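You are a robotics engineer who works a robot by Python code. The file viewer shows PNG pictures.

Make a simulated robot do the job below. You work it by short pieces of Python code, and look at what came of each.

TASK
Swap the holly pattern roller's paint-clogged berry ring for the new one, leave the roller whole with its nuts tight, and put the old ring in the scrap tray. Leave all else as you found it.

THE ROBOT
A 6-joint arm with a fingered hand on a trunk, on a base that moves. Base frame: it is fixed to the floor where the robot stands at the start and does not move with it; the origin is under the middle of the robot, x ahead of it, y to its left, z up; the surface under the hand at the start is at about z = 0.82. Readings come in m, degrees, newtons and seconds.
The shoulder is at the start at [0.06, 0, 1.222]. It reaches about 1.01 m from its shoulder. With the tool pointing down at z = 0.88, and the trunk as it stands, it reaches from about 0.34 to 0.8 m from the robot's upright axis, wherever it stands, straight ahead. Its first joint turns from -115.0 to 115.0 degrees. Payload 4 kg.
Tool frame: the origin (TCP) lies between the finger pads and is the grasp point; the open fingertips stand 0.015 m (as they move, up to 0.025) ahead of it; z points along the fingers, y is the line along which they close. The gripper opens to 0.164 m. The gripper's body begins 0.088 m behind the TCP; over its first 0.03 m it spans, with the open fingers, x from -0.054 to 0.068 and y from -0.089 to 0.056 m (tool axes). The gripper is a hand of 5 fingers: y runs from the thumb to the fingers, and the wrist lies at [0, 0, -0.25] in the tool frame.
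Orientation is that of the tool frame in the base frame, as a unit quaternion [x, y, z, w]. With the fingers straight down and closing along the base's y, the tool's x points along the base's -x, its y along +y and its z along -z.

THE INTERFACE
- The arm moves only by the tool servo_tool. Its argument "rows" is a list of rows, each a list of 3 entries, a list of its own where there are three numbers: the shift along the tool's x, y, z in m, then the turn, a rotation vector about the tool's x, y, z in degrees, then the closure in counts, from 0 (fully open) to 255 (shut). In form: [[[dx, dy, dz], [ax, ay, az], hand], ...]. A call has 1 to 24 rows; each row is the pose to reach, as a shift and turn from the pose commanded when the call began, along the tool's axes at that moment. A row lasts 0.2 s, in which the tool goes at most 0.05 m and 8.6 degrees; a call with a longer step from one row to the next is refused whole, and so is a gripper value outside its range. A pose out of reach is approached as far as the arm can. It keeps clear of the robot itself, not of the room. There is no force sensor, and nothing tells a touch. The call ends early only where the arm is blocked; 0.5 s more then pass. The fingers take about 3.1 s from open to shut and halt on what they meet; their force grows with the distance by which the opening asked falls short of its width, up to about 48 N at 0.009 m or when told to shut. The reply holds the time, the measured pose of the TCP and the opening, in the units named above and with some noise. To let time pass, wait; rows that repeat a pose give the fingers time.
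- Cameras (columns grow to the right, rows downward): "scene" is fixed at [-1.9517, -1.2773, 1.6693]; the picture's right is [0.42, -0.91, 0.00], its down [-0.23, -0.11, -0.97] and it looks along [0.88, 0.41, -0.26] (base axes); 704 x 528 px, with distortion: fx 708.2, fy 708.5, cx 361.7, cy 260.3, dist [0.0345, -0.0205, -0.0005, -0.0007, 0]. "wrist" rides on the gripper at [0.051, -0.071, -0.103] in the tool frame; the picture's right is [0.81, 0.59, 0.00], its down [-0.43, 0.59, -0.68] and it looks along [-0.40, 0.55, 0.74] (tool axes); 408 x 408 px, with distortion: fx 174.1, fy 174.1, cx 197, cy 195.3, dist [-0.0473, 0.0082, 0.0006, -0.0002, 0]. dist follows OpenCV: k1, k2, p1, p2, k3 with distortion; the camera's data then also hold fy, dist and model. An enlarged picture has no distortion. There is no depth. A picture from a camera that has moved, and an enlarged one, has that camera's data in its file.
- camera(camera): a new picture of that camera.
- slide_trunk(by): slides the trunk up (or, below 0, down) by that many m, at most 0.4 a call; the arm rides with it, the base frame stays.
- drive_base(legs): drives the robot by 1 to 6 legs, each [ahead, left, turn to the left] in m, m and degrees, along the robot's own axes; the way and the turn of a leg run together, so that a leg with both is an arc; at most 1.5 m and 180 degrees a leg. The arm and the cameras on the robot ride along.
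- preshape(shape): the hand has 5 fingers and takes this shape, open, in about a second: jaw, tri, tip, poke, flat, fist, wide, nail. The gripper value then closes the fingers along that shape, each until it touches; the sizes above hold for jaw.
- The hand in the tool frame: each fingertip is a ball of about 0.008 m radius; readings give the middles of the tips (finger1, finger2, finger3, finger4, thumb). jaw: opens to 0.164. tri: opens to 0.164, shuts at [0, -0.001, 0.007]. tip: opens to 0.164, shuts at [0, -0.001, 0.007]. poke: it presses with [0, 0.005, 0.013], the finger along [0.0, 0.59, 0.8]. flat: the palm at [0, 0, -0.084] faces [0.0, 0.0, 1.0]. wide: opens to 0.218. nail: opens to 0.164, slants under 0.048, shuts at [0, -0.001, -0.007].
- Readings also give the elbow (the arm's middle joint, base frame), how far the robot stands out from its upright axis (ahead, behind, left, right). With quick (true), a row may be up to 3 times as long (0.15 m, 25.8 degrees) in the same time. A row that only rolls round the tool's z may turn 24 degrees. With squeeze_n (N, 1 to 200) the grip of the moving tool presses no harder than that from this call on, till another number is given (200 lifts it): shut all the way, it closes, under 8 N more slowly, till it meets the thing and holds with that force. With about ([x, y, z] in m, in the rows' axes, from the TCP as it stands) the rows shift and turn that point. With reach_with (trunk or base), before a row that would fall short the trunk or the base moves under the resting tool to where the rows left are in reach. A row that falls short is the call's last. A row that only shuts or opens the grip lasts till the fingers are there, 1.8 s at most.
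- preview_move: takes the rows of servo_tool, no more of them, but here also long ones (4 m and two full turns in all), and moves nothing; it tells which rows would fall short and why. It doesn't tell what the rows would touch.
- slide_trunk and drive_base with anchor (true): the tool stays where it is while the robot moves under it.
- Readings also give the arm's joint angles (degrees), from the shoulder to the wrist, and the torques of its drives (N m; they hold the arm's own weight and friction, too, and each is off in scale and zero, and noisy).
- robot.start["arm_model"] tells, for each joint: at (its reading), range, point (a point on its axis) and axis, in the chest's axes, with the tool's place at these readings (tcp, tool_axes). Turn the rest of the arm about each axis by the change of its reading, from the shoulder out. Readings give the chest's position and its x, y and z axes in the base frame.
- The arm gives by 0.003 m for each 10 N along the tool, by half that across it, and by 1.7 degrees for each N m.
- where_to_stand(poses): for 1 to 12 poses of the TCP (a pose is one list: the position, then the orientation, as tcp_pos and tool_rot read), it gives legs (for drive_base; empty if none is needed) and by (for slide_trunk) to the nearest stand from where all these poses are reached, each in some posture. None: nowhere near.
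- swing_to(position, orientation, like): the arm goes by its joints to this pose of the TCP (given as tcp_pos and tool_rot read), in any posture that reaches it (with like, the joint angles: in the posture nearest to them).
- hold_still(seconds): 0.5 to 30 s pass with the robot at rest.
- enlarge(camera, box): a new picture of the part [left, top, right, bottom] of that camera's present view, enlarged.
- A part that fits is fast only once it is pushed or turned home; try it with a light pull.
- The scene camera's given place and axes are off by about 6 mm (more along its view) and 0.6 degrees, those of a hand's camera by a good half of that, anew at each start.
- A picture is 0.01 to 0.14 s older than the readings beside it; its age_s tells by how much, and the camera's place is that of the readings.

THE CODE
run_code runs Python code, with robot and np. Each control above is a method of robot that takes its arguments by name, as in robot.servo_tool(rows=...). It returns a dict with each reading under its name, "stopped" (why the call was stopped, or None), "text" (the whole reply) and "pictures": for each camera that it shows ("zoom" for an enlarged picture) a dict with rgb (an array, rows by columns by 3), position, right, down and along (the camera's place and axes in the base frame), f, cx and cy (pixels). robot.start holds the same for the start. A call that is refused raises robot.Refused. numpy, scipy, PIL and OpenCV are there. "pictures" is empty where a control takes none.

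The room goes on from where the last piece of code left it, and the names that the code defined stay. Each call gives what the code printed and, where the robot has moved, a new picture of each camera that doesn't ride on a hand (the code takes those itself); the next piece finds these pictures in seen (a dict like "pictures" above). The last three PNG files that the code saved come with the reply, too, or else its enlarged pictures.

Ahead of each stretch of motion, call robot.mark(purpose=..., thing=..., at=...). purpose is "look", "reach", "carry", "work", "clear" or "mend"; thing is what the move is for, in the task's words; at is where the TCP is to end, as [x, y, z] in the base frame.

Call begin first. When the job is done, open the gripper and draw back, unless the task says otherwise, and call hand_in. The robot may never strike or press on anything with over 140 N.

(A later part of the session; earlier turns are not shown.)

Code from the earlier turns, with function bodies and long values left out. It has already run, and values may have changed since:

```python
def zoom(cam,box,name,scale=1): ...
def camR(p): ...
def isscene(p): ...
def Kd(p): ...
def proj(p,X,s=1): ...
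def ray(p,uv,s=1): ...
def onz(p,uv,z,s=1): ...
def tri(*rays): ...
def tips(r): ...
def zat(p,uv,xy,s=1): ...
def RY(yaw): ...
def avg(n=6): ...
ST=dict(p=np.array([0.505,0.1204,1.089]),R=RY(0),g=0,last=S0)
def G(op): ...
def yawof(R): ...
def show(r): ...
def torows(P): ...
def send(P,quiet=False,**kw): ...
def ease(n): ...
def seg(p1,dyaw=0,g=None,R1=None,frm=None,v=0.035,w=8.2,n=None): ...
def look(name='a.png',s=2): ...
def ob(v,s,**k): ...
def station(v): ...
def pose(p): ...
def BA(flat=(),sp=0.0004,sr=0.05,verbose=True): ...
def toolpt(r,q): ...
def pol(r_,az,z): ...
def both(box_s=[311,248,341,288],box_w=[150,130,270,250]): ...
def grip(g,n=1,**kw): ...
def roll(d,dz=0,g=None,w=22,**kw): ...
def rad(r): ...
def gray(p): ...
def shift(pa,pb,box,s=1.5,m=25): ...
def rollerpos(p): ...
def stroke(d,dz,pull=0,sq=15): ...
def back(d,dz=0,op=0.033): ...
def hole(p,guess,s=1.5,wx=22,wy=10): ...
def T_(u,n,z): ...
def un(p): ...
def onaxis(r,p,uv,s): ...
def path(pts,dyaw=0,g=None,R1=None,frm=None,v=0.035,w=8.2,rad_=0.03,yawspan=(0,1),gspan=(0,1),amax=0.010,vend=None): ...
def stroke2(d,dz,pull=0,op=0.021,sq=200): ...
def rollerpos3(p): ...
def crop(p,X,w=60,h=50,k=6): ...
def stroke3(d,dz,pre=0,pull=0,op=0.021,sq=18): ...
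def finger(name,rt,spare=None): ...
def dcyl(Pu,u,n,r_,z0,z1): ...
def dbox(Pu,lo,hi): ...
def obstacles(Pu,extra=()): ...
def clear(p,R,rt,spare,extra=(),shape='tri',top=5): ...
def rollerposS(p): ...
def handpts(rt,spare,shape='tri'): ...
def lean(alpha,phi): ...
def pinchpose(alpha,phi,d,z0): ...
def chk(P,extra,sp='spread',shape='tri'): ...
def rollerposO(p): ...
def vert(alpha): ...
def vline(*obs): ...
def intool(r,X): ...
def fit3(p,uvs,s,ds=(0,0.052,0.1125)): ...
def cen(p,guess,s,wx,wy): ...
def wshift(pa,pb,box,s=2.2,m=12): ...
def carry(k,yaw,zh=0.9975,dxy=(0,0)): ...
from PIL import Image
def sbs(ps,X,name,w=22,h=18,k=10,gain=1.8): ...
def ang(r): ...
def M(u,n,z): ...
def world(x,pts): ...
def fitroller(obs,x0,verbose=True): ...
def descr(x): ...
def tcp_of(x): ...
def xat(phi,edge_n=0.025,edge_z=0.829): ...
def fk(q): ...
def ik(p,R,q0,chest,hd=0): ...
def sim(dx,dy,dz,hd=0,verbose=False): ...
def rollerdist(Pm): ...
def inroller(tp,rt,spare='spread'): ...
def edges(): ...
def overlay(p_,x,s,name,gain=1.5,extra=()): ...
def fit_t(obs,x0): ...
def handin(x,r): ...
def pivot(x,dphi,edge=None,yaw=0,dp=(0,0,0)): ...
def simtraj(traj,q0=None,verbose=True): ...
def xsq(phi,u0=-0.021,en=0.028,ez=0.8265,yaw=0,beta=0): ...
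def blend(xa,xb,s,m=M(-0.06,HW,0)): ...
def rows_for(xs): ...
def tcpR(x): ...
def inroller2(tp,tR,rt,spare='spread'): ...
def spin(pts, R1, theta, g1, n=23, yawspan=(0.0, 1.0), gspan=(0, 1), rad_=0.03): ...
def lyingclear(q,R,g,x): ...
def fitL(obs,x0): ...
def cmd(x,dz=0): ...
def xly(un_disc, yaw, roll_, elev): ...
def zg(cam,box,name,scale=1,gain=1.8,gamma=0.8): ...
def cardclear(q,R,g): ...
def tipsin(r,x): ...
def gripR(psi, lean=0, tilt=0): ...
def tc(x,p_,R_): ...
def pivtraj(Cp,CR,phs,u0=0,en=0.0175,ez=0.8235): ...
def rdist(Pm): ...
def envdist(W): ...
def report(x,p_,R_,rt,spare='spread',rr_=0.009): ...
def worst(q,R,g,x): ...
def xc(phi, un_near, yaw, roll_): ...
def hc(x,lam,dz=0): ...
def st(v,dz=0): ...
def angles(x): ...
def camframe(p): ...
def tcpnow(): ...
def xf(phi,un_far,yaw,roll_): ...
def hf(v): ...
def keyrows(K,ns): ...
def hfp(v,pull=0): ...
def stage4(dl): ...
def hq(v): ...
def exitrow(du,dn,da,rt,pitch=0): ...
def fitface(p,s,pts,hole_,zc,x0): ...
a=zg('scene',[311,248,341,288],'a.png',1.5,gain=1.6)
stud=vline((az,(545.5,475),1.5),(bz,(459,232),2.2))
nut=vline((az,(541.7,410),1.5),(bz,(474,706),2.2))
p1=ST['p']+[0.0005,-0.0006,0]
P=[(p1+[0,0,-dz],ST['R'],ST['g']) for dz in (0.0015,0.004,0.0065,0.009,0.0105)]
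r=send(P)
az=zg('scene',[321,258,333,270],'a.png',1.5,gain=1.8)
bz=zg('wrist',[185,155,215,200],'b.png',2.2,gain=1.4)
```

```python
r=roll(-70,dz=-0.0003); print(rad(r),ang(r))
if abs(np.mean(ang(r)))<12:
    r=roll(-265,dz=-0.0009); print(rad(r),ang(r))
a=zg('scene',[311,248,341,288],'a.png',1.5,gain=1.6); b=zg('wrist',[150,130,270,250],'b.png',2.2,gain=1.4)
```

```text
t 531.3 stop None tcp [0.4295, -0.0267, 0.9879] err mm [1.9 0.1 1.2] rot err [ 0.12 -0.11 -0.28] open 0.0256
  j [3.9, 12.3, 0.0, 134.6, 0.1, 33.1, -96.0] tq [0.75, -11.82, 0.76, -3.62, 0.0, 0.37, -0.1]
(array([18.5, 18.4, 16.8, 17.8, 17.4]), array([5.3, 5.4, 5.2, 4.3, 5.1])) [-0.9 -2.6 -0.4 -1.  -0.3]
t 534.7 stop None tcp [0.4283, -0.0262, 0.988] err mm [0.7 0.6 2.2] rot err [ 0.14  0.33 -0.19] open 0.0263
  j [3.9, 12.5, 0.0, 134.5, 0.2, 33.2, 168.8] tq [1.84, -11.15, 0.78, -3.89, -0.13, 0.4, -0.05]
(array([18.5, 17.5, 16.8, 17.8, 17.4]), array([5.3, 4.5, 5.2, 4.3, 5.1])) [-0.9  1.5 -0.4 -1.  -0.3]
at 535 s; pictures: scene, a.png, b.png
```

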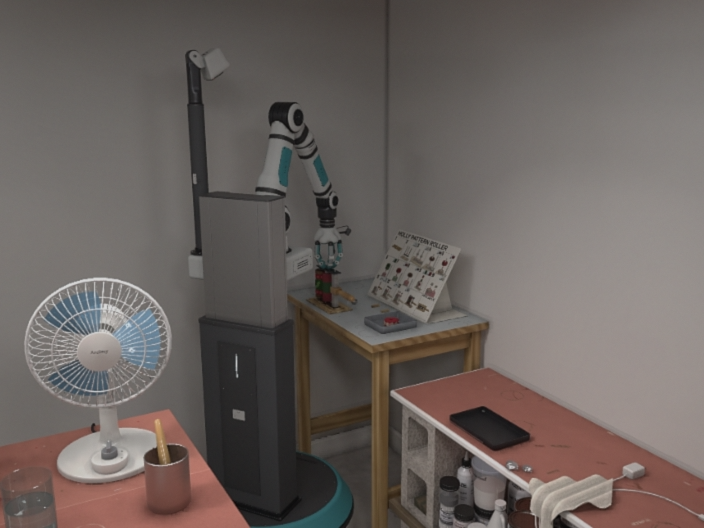

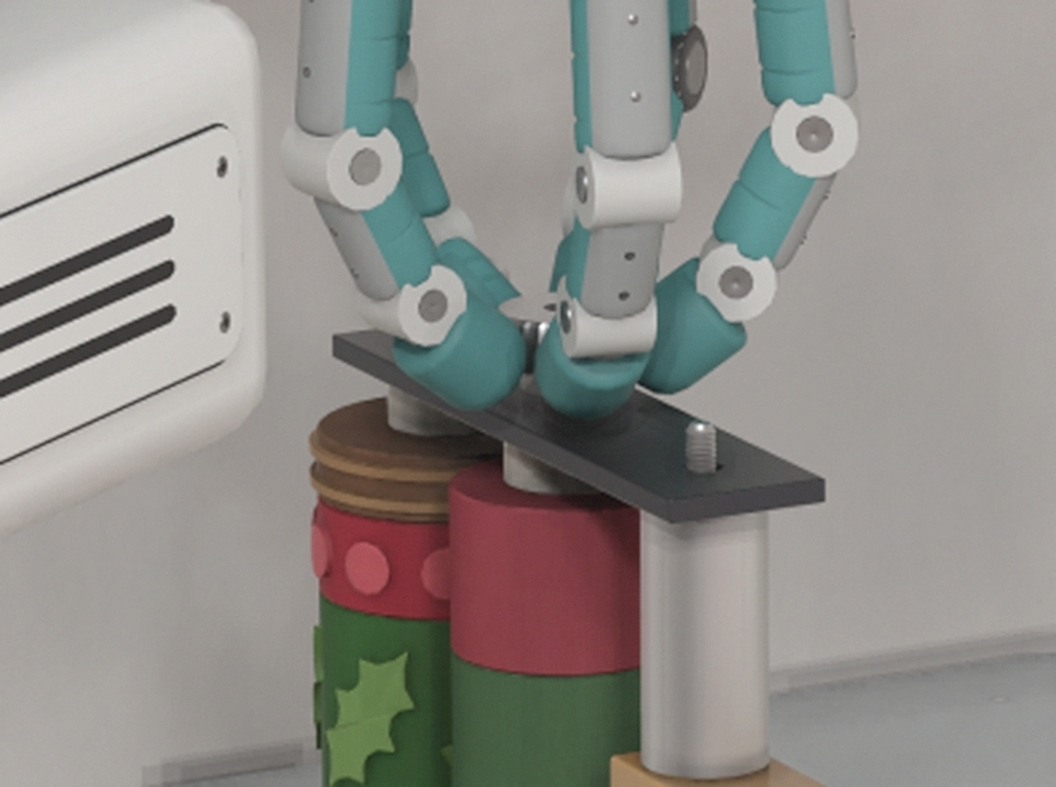

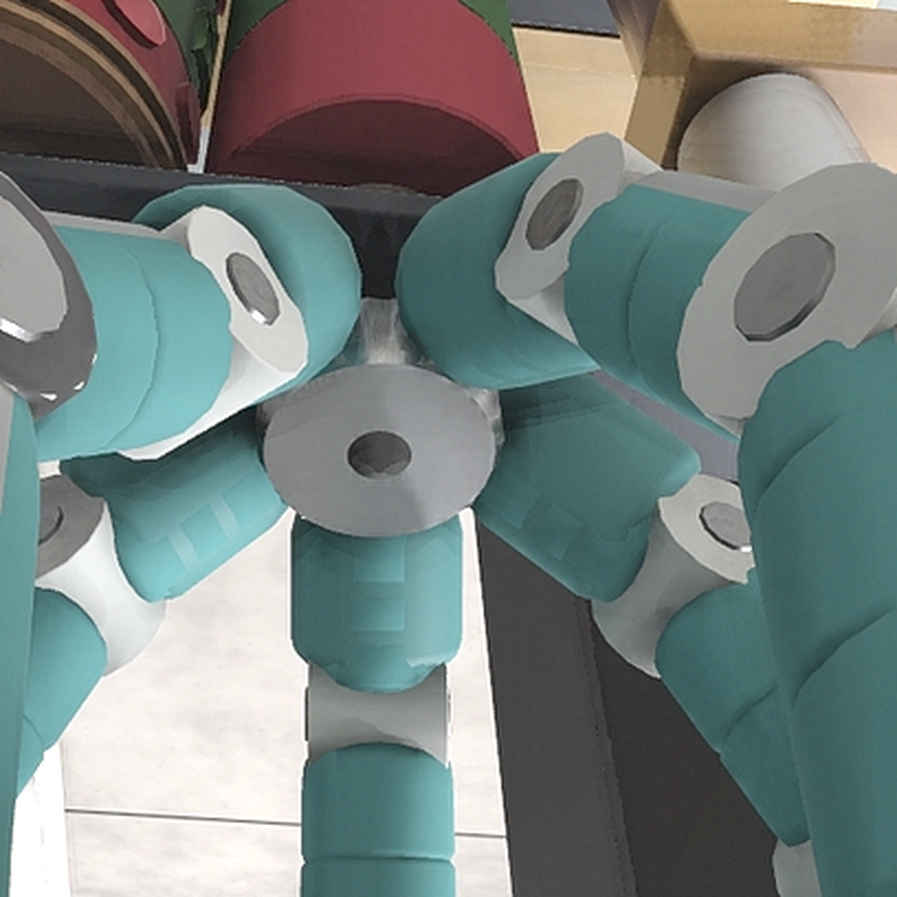

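```python
def sz(name='a.png'): return zg('scene',[311,248,341,288],name,1.5,gain=1.6)
back(335,dz=0.0006,op=0.033); a1=sz('c.png')
r=stroke3(-335,-0.00087); print(ang(r))
back(335,op=0.033); a2=sz('b.png')
r=stroke3(-335,-0.00087); print(ang(r)); a3=sz('a.png')
```

```text
t 539.9 stop None tcp [0.4281, -0.028, 0.9873] err mm [ 0.5 -1.2  0.9] rot err [-0.23  0.12  0.18] open 0.0325
  j [3.8, 12.5, 0.0, 134.7, -0.4, 32.9, -165.9] tq [0.89, -12.76, 0.71, -4.99, 0.4, -0.13, -0.06]
(array([24.2, 23.8, 24.6, 23.1, 23.9]), array([7.8, 7.1, 6.3, 6.1, 6.3]))
t 545.3 stop None tcp [0.4284, -0.0276, 0.9839] err mm [ 0.8 -0.8 -1.6] rot err [-0.17  0.15  0.06] open 0.0232
  j [3.7, 12.7, 0.0, 134.7, -0.4, 32.7, 169.2] tq [1.22, -13.99, 0.58, -5.46, 0.27, 0.26, -0.08]
(array([16.4, 15.5, 16.7, 17.4, 18.5]), array([5.3, 4.3, 4.5, 5.9, 5.5]))
[ 1.3  4.5  0.7  0.4 -1.5]
t 550.3 stop None tcp [0.4284, -0.0271, 0.9868] err mm [ 0.8 -0.3  1.3] rot err [0.   0.   0.18] open 0.0326
  j [3.8, 12.5, 0.0, 134.6, 0.1, 32.8, -166.3] tq [0.41, -11.84, 0.7, -5.05, 0.43, 0.11, -0.09]
(array([25. , 24.8, 23.5, 22.7, 24.1]), array([6.6, 7.7, 7. , 6.6, 6.1]))
t 554.9 stop None tcp [0.4274, -0.0265, 0.9842] err mm [-0.2  0.3 -0.5] rot err [-0.02  0.32 -0.03] open 0.0252
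  j [3.8, 12.9, 0.0, 134.6, 0.1, 32.8, 168.8] tq [0.28, -14.14, 0.83, -6.76, 0.24, -0.17, -0.1]
(array([18.3, 16.6, 17.7, 17.7, 19. ]), array([4.8, 4.2, 4.9, 5. , 4.6]))
[-1.8 -2.7  0.5  0.7 -1.2]
at 555 s; pictures: scene, c.png, b.png, a.png
```

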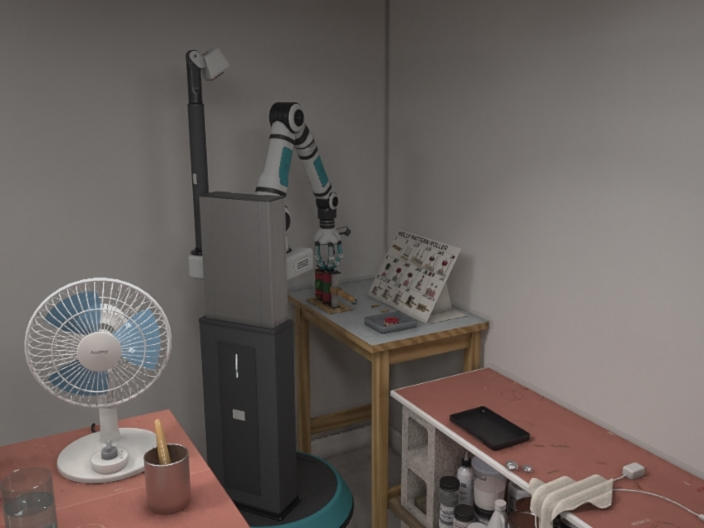

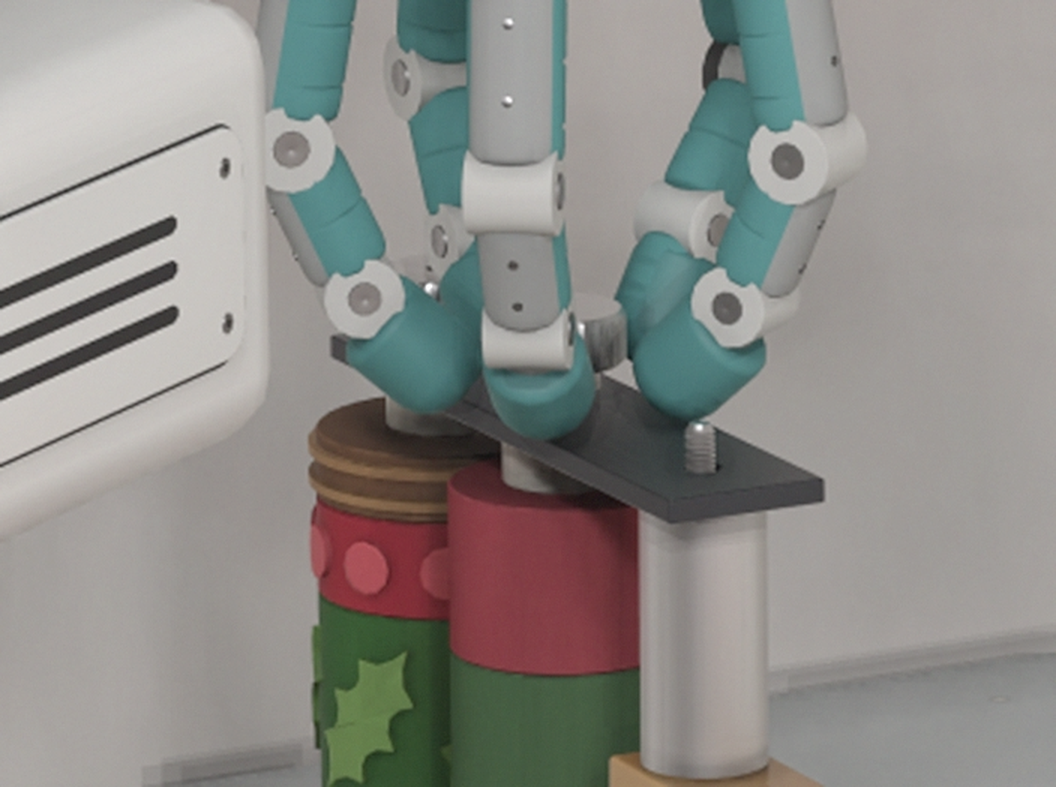

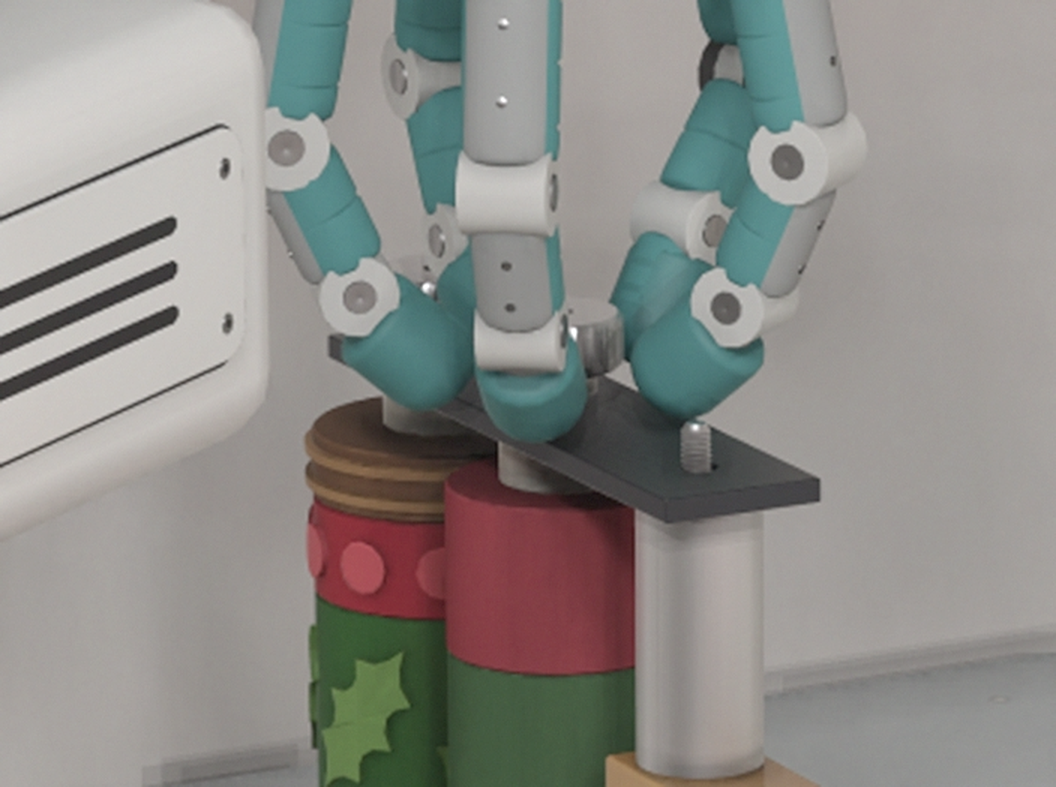

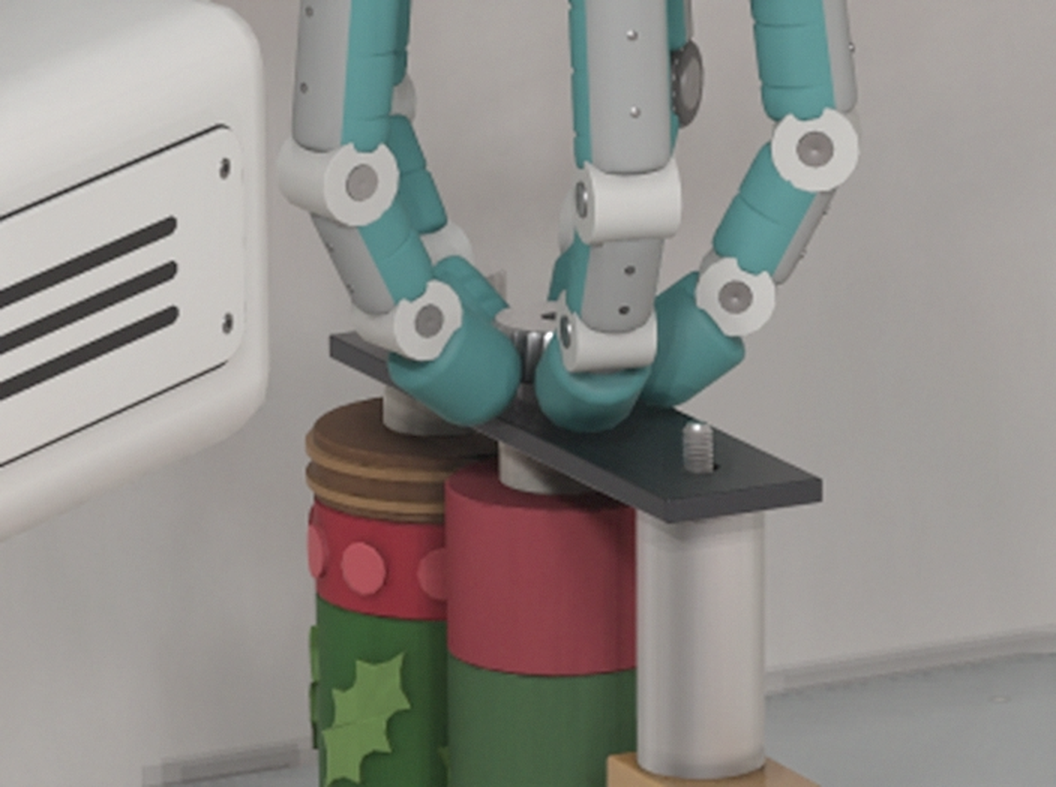

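```python
def wind(r): return float(np.mean(ang(r)))
back(335,dz=0.001,op=0.033)
f=(ST['p'].copy(),ST['R'],G(0.021))
P=[f]; P+=seg(f[0]+[0,0,-0.002],frm=f,n=1); P+=seg(P[-1][0]+[0,0,-0.0007],dyaw=-270,w=22,frm=P[-1])
r=send(P,squeeze_n=18); print(rad(r),ang(r))
for i in range(2):
    if abs(wind(r))<5: r=roll(-32.5,dz=-0.0001); print(rad(r),ang(r))
a4=sz('a.png'); b=zg('wrist',[150,130,270,250],'b.png',2.2,gain=1.4)
```

```text
t 560.9 stop None tcp [0.427, -0.0266, 0.9876] err mm [-0.6  0.2  1.9] rot err [0.09 0.07 0.02] open 0.032
  j [3.9, 12.5, 0.0, 134.6, 0.2, 32.9, -166.4] tq [1.08, -12.06, 0.78, -4.6, 0.35, -0.15, -0.18]
(array([23.4, 24.2, 23.4, 23.4, 25.4]), array([6.5, 6. , 5.8, 6.2, 7.2]))
t 565.1 stop None tcp [0.4283, -0.0264, 0.9836] err mm [0.7 0.4 0.6] rot err [ 0.23 -0.04  0.05] open 0.025
  j [3.9, 13.0, 0.0, 134.5, 0.5, 32.4, 103.4] tq [1.19, -12.32, 0.6, -3.57, -0.07, 0.34, -0.06]
(array([16.3, 18.2, 18.7, 18.2, 16.5]), array([5.3, 5. , 4.8, 5.1, 5.4])) [-3.2  1.1  0.1 -1.4 -0.3]
t 566.0 stop None tcp [0.4283, -0.0268, 0.9835] err mm [0.7 0.  0.6] rot err [ 0.26 -0.25  0.19] open 0.0254
  j [4.0, 13.0, 0.0, 134.7, 0.7, 32.2, 135.3] tq [0.7, -11.55, 0.9, -3.32, 0.01, 0.42, -0.09]
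(array([16.3, 18.2, 18.7, 18.2, 16.5]), array([5.3, 5. , 4.8, 5.1, 5.4])) [-3.2  1.1  0.1 -1.4 -0.3]
t 566.9 stop None tcp [0.4288, -0.0272, 0.9838] err mm [ 1.2 -0.4  1. ] rot err [ 0.26 -0.23  0.06] open 0.0251
  j [4.0, 12.9, 0.0, 134.7, 0.6, 32.1, 168.1] tq [0.98, -10.56, 0.79, -3.56, 0.1, 0.68, -0.05]
(array([17.2, 18.2, 18.7, 18.2, 16.5]), array([4.9, 5. , 4.8, 5.1, 5.4])) [-5.   1.1  0.1 -1.4 -0.3]
at 567 s; pictures: scene, a.png, b.png
```

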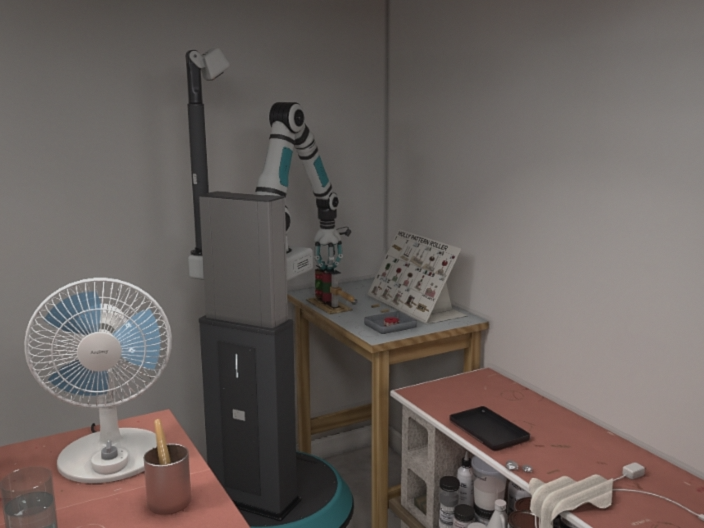

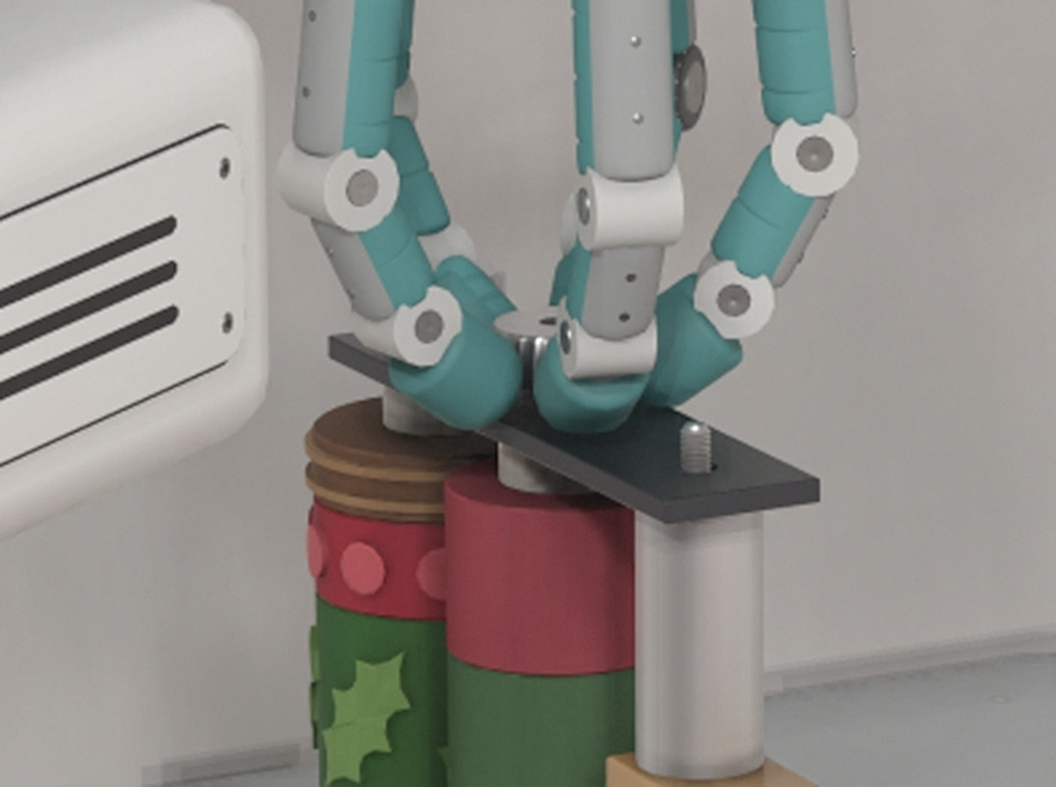

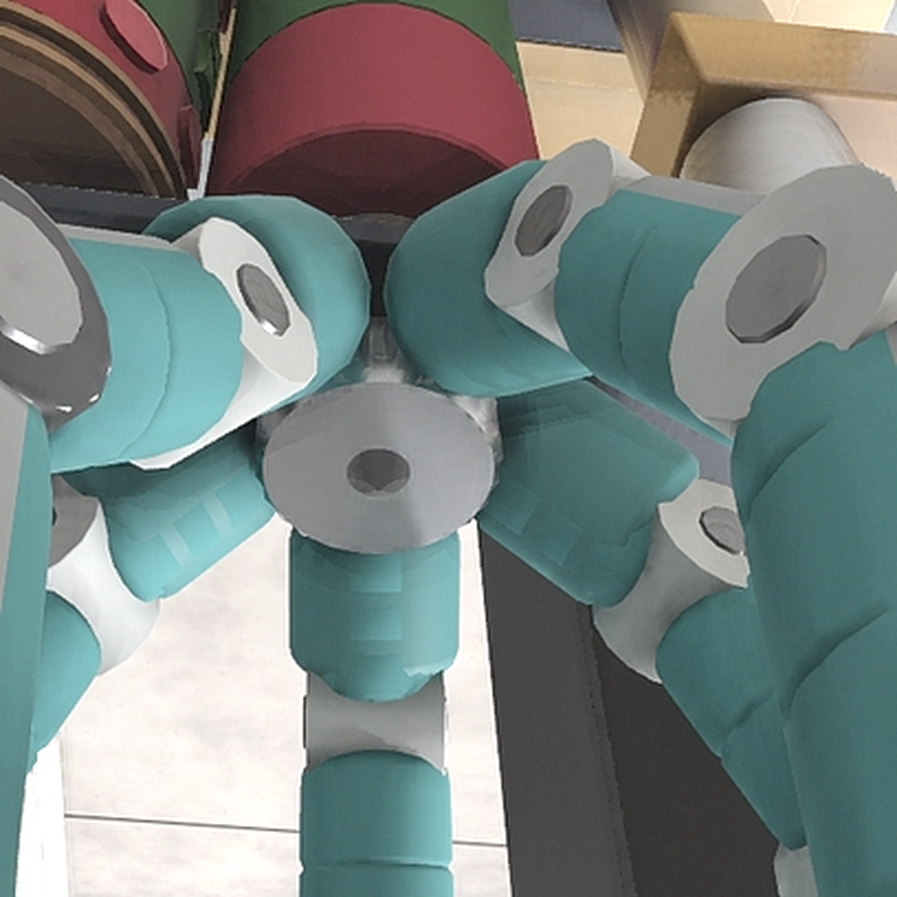

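```python
back(260,dz=0.0025,op=0.033)
f=(ST['p'].copy(),ST['R'],G(0.021))
P=[f]; P+=seg(f[0]+[0,0,-0.0022],frm=f,n=1); P+=seg(P[-1][0],dyaw=-20,w=22,frm=P[-1])
r=send(P,squeeze_n=22); w0=wind(r); print(rad(r),ang(r)); tot=20; LOG=[(tot,w0,r['joint torques'][6],zg('wrist',[180,160,222,205],'b.png',2.2,gain=1.3))]
while abs(wind(r))<5 and tot<235:
    r=roll(-18,dz=-0.00005,quiet=True); tot+=18; LOG.append((tot,wind(r),r['joint torques'][6],zg('wrist',[180,160,222,205],'b.png',2.2,gain=1.3))); print(tot,ang(r),r['joint torques'][6],r['joint angles'][6])
show(r); print(rad(r)); a5=sz('a.png')
```

```text
t 571.1 stop None tcp [0.4284, -0.0278, 0.9864] err mm [ 0.8 -1.   1.1] rot err [ 0.12  0.11 -0.09] open 0.0334
  j [4.0, 12.7, 0.0, 134.5, 0.5, 32.8, -91.7] tq [0.01, -12.13, 0.75, -3.91, 0.22, 0.17, -0.12]
(array([23.8, 25.3, 23.4, 24.1, 24.1]), array([7.3, 7.5, 6.5, 6. , 6. ]))
t 572.6 stop None tcp [0.4288, -0.0269, 0.984] err mm [ 1.2 -0.1  0.9] rot err [0.25 0.07 0.16] open 0.0244
  j [3.9, 12.9, 0.0, 134.6, 0.4, 32.4, -71.8] tq [0.36, -11.62, 0.63, -4.95, 0.16, 0.05, -0.04]
(array([17.1, 18. , 17.7, 17.3, 18.2]), array([4.9, 5. , 4.4, 5. , 4.4])) [ 1.  -1.6  0.7  3.7 -0.9]
38 [ 1.  -1.6  0.7  3.7 -0.9] -0.07 -53.4
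56 [-1.3 -1.6  0.7  3.7 -0.9] -0.09 -35.3
74 [-3.7 -8.1 -1.8 -6.3 -0.9] 0.01 -18.0
92 [ 1.3  7.4  8.1  7.1 -0.9] -0.03 0.7
110 [-2.   1.1  8.1  7.1 -0.9] -0.07 19.0
128 [-4.1 -3.1 -2.2 -0.7 -0.9] -0.1 36.8
146 [-15.   -9.2  -5.1  -5.4  -0.9] 0.15 54.1
t 577.2 stop None tcp [0.4292, -0.0271, 0.9838] err mm [ 1.6 -0.3  1.1] rot err [ 0.14 -0.08  0.21] open 0.0247
  j [4.0, 13.0, 0.0, 134.6, 0.4, 32.3, 54.1] tq [2.35, -11.07, 0.65, -3.78, 0.16, 0.07, 0.15]
(array([16.7, 16.6, 17.4, 17.9, 18.2]), array([4.9, 5.1, 4.8, 4.4, 4.4]))
at 578 s; pictures: scene, b.png, a.png
```

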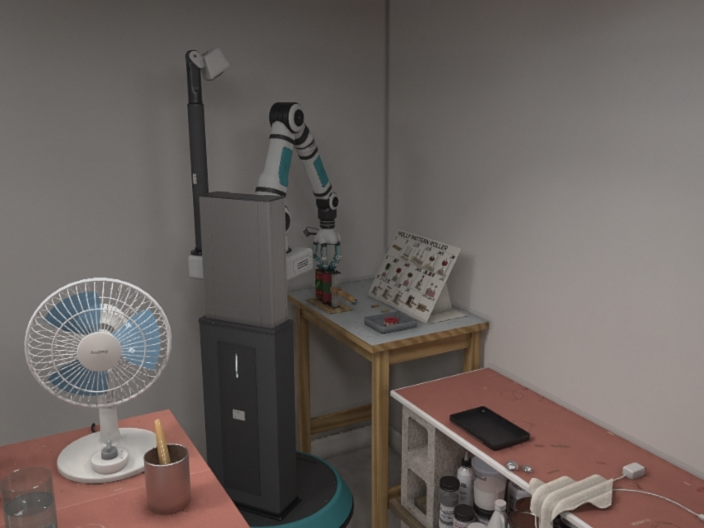

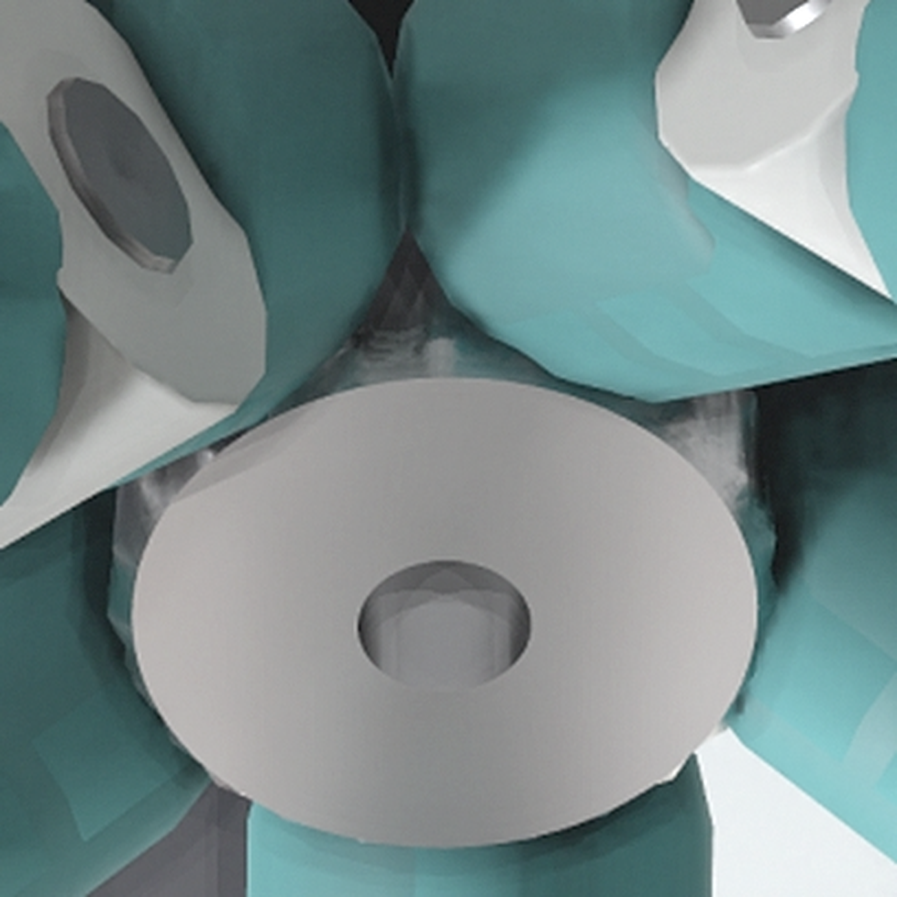

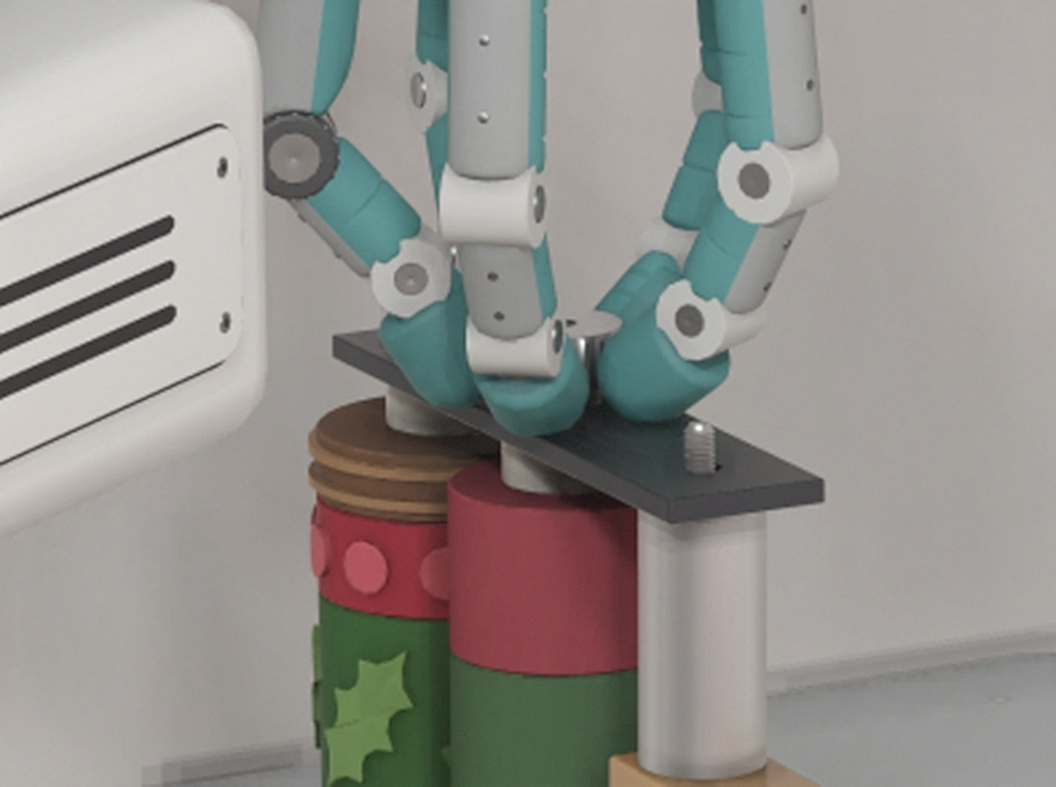

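```python
def strip(L,name,box=(30,120,380,400),gain=1.6):
    ims=[np.clip(np.asarray(l[3]['rgb']).astype(float)[box[1]:box[3],box[0]:box[2]]*gain,0,255).astype(np.uint8) for l in L]
    Image.fromarray(np.vstack([np.hstack(ims[i:i+2]) for i in range(0,len(ims),2)])).resize((int((box[2]-box[0])*2*1.5),int((box[3]-box[1])*(len(ims)//2)*1.5)),Image.LANCZOS).save(name)
strip(LOG[-4:],'a.png'); print([(l[0],round(l[1],1),l[2]) for l in LOG])
```

```text
[(20, 0.6, -0.04), (38, 0.6, -0.07), (56, 0.1, -0.09), (74, -4.2, 0.01), (92, 4.6, -0.03), (110, 2.7, -0.07), (128, -2.2, -0.1), (146, -7.1, 0.15)]
at 578 s; pictures: a.png
```

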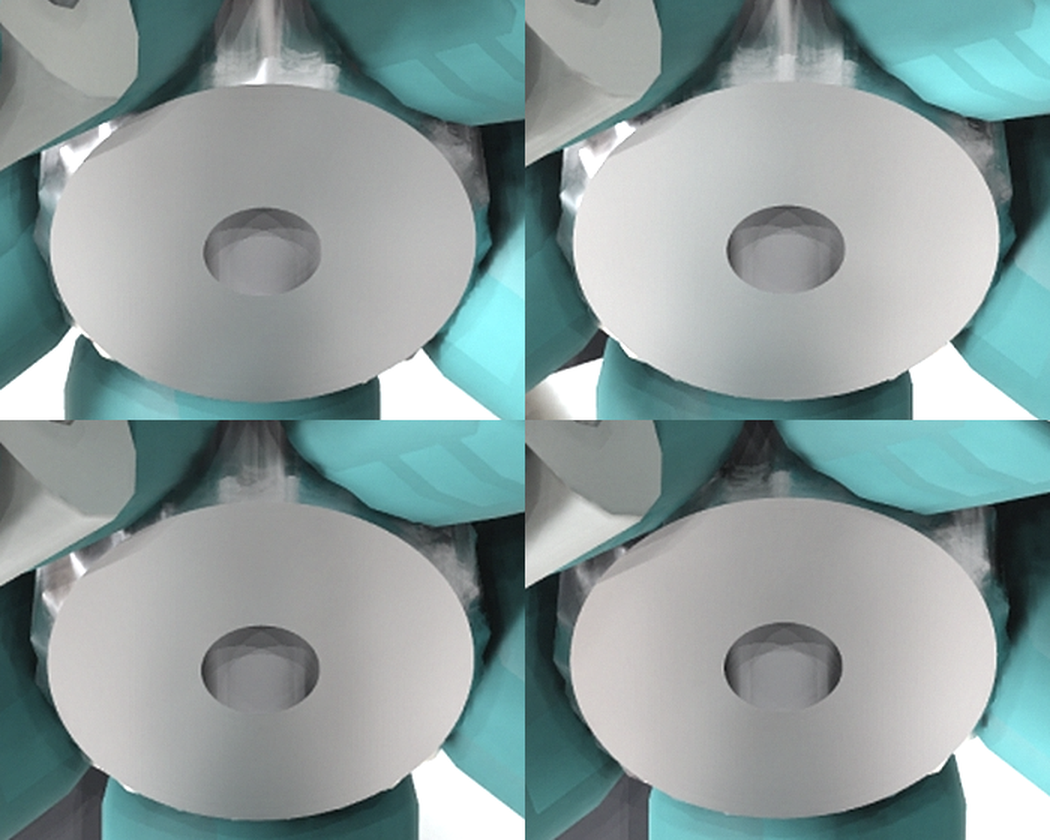

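```python
for i in range(2):
    if abs(wind(r))<16:
        r=roll(-6,quiet=True); tot+=6; LOG.append((tot,wind(r),r['joint torques'][6],zg('wrist',[180,160,222,205],'b.png',2.2,gain=1.3))); a6=sz('a.png'); print(tot,ang(r),rad(r),r['joint torques'][6],r['joint angles'][6],rollerpos(a6))
strip(LOG[-4:],'c.png')
```

```text
152 [-2.  -1.7  2.5  1.7 -0.9] (array([16.7, 15.7, 17.5, 18.1, 18.2]), array([5.9, 5.1, 4.8, 5.3, 4.4])) 0.09 60.1 {'pat': array([0.13, 0.28, 0.8 ]), 'bar': array([ 0.49, -0.01,  0.99])}
158 [-2.  -1.7  2.5  1.7 -0.9] (array([16.7, 15.7, 17.5, 18.1, 18.2]), array([5.9, 5.1, 4.8, 5.3, 4.4])) 0.11 66.4 {'pat': array([0.07, 0.28, 0.8 ]), 'bar': array([ 0.34, -0.01,  0.99])}
at 579 s; pictures: scene, b.png, a.png, c.png
```

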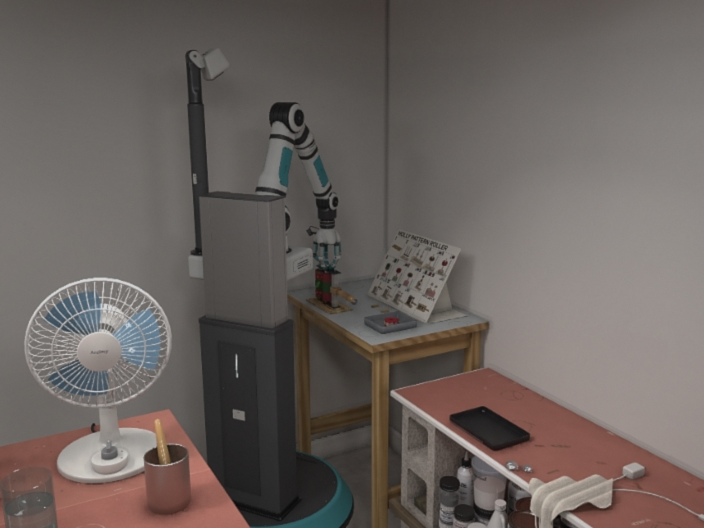

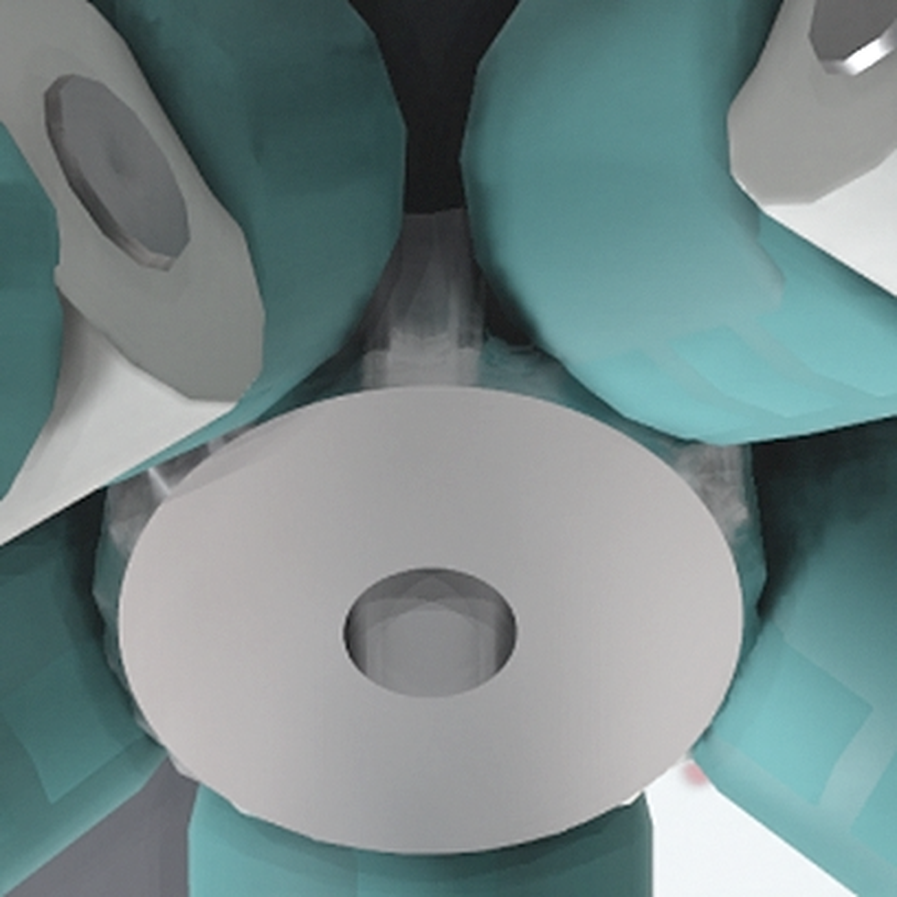

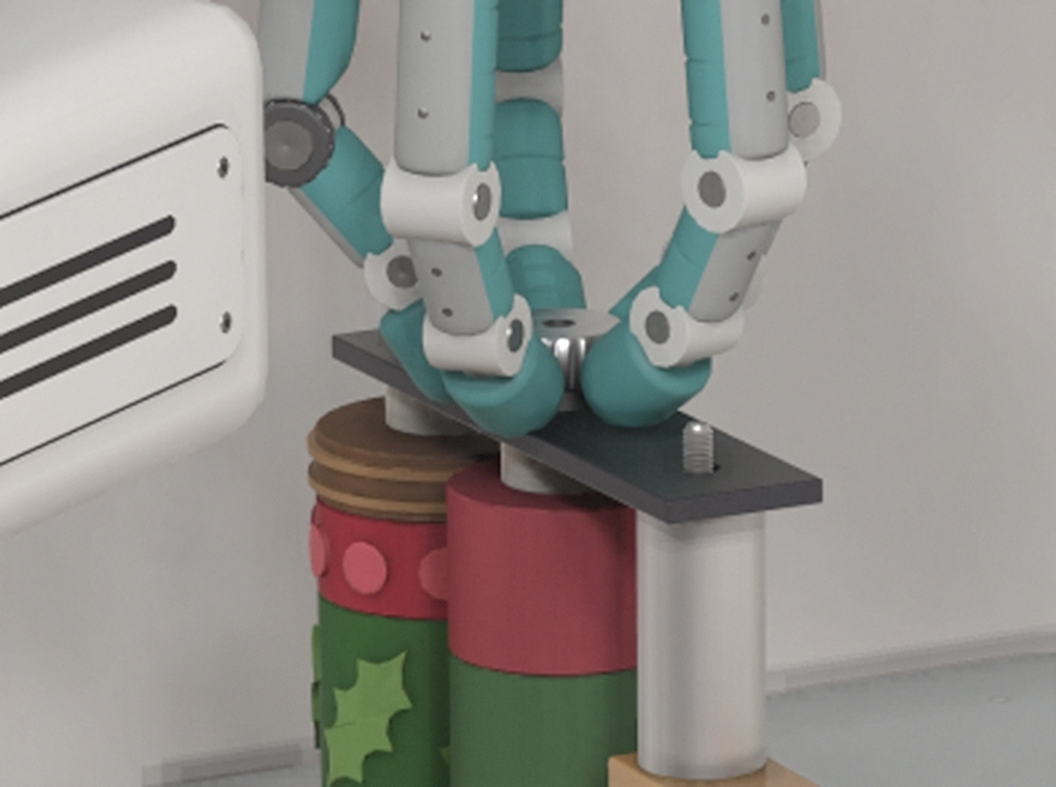

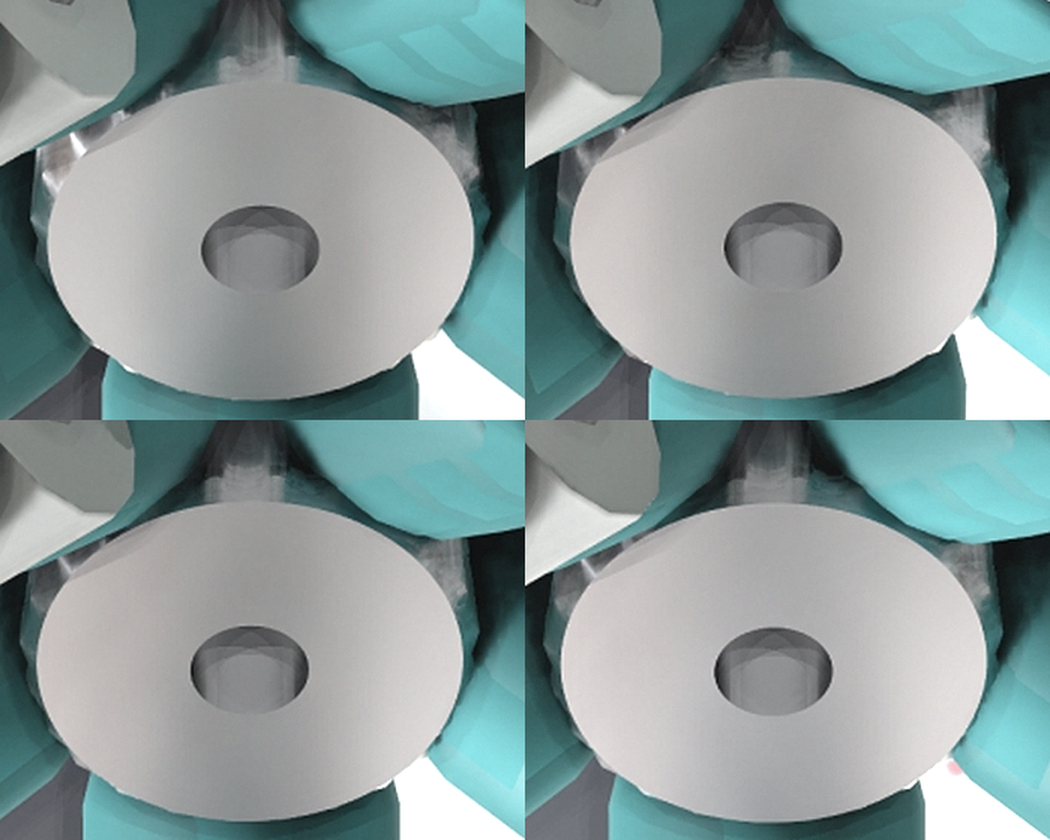

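```python
print(hole(a6,(559,323)))
while wind(r)>-12 and r['joint angles'][6]<155:
    r=roll(-10,quiet=True); tot+=10; LOG.append((tot,wind(r),r['joint torques'][6],zg('wrist',[180,160,222,205],'b.png',2.2,gain=1.3))); a6=sz('a.png'); print(tot,ang(r),r['joint torques'][6],r['joint angles'][6],rollerpos(a6)['bar'])
show(r); print(rad(r)); strip(LOG[-4:],'c.png')
```

```text
[557.4 323. ]
168 [-2.  -1.7  2.5  1.7 -0.9] 0.22 76.2 [ 0.3  -0.02  0.99]
178 [-2.   3.2  2.5  1.7 -0.9] 0.26 86.2 [ 0.24 -0.03  0.99]
188 [-4.2 41.3 22.2 38.  -2.7] 0.15 95.9 [1.54 0.18 0.99]
198 [-11.2   0.   10.1 -31.2   0.9] -0.15 107.1 [3.42 0.59 0.98]
208 [-13.6  -8.5  -3.6 -28.4   2.8] 0.11 116.3 [4.78 0.87 0.98]
218 [-16.8 -14.9   3.5 -11.6  -0.9] 0.08 127.2 [5.63 0.97 0.97]
228 [-26.5 -15.4   6.2 -15.4   0. ] 0.14 136.9 [4.38 0.72 0.98]
238 [-11.9 -10.5   4.6  -9.1   0. ] 0.05 147.2 [1.42 0.07 0.99]
248 [ 15.5 -16.1   4.6 -17.6   0. ] 0.08 157.2 [0.62 0.   0.99]
t 585.3 stop None tcp [0.4286, -0.0262, 0.9827] err mm [ 1.   0.6 -0. ] rot err [-0.23 -0.12 -0.04] open 0.024
  j [3.7, 13.0, 0.0, 134.8, -0.3, 32.0, 157.2] tq [1.2, -10.99, 0.91, -3.92, 0.32, 0.15, 0.08]
(array([16.2, 13.8, 14.8, 15. , 15.5]), array([5.3, 4.1, 5. , 2.3, 3.7]))
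at 585 s; pictures: scene, b.png, a.png, c.png
```

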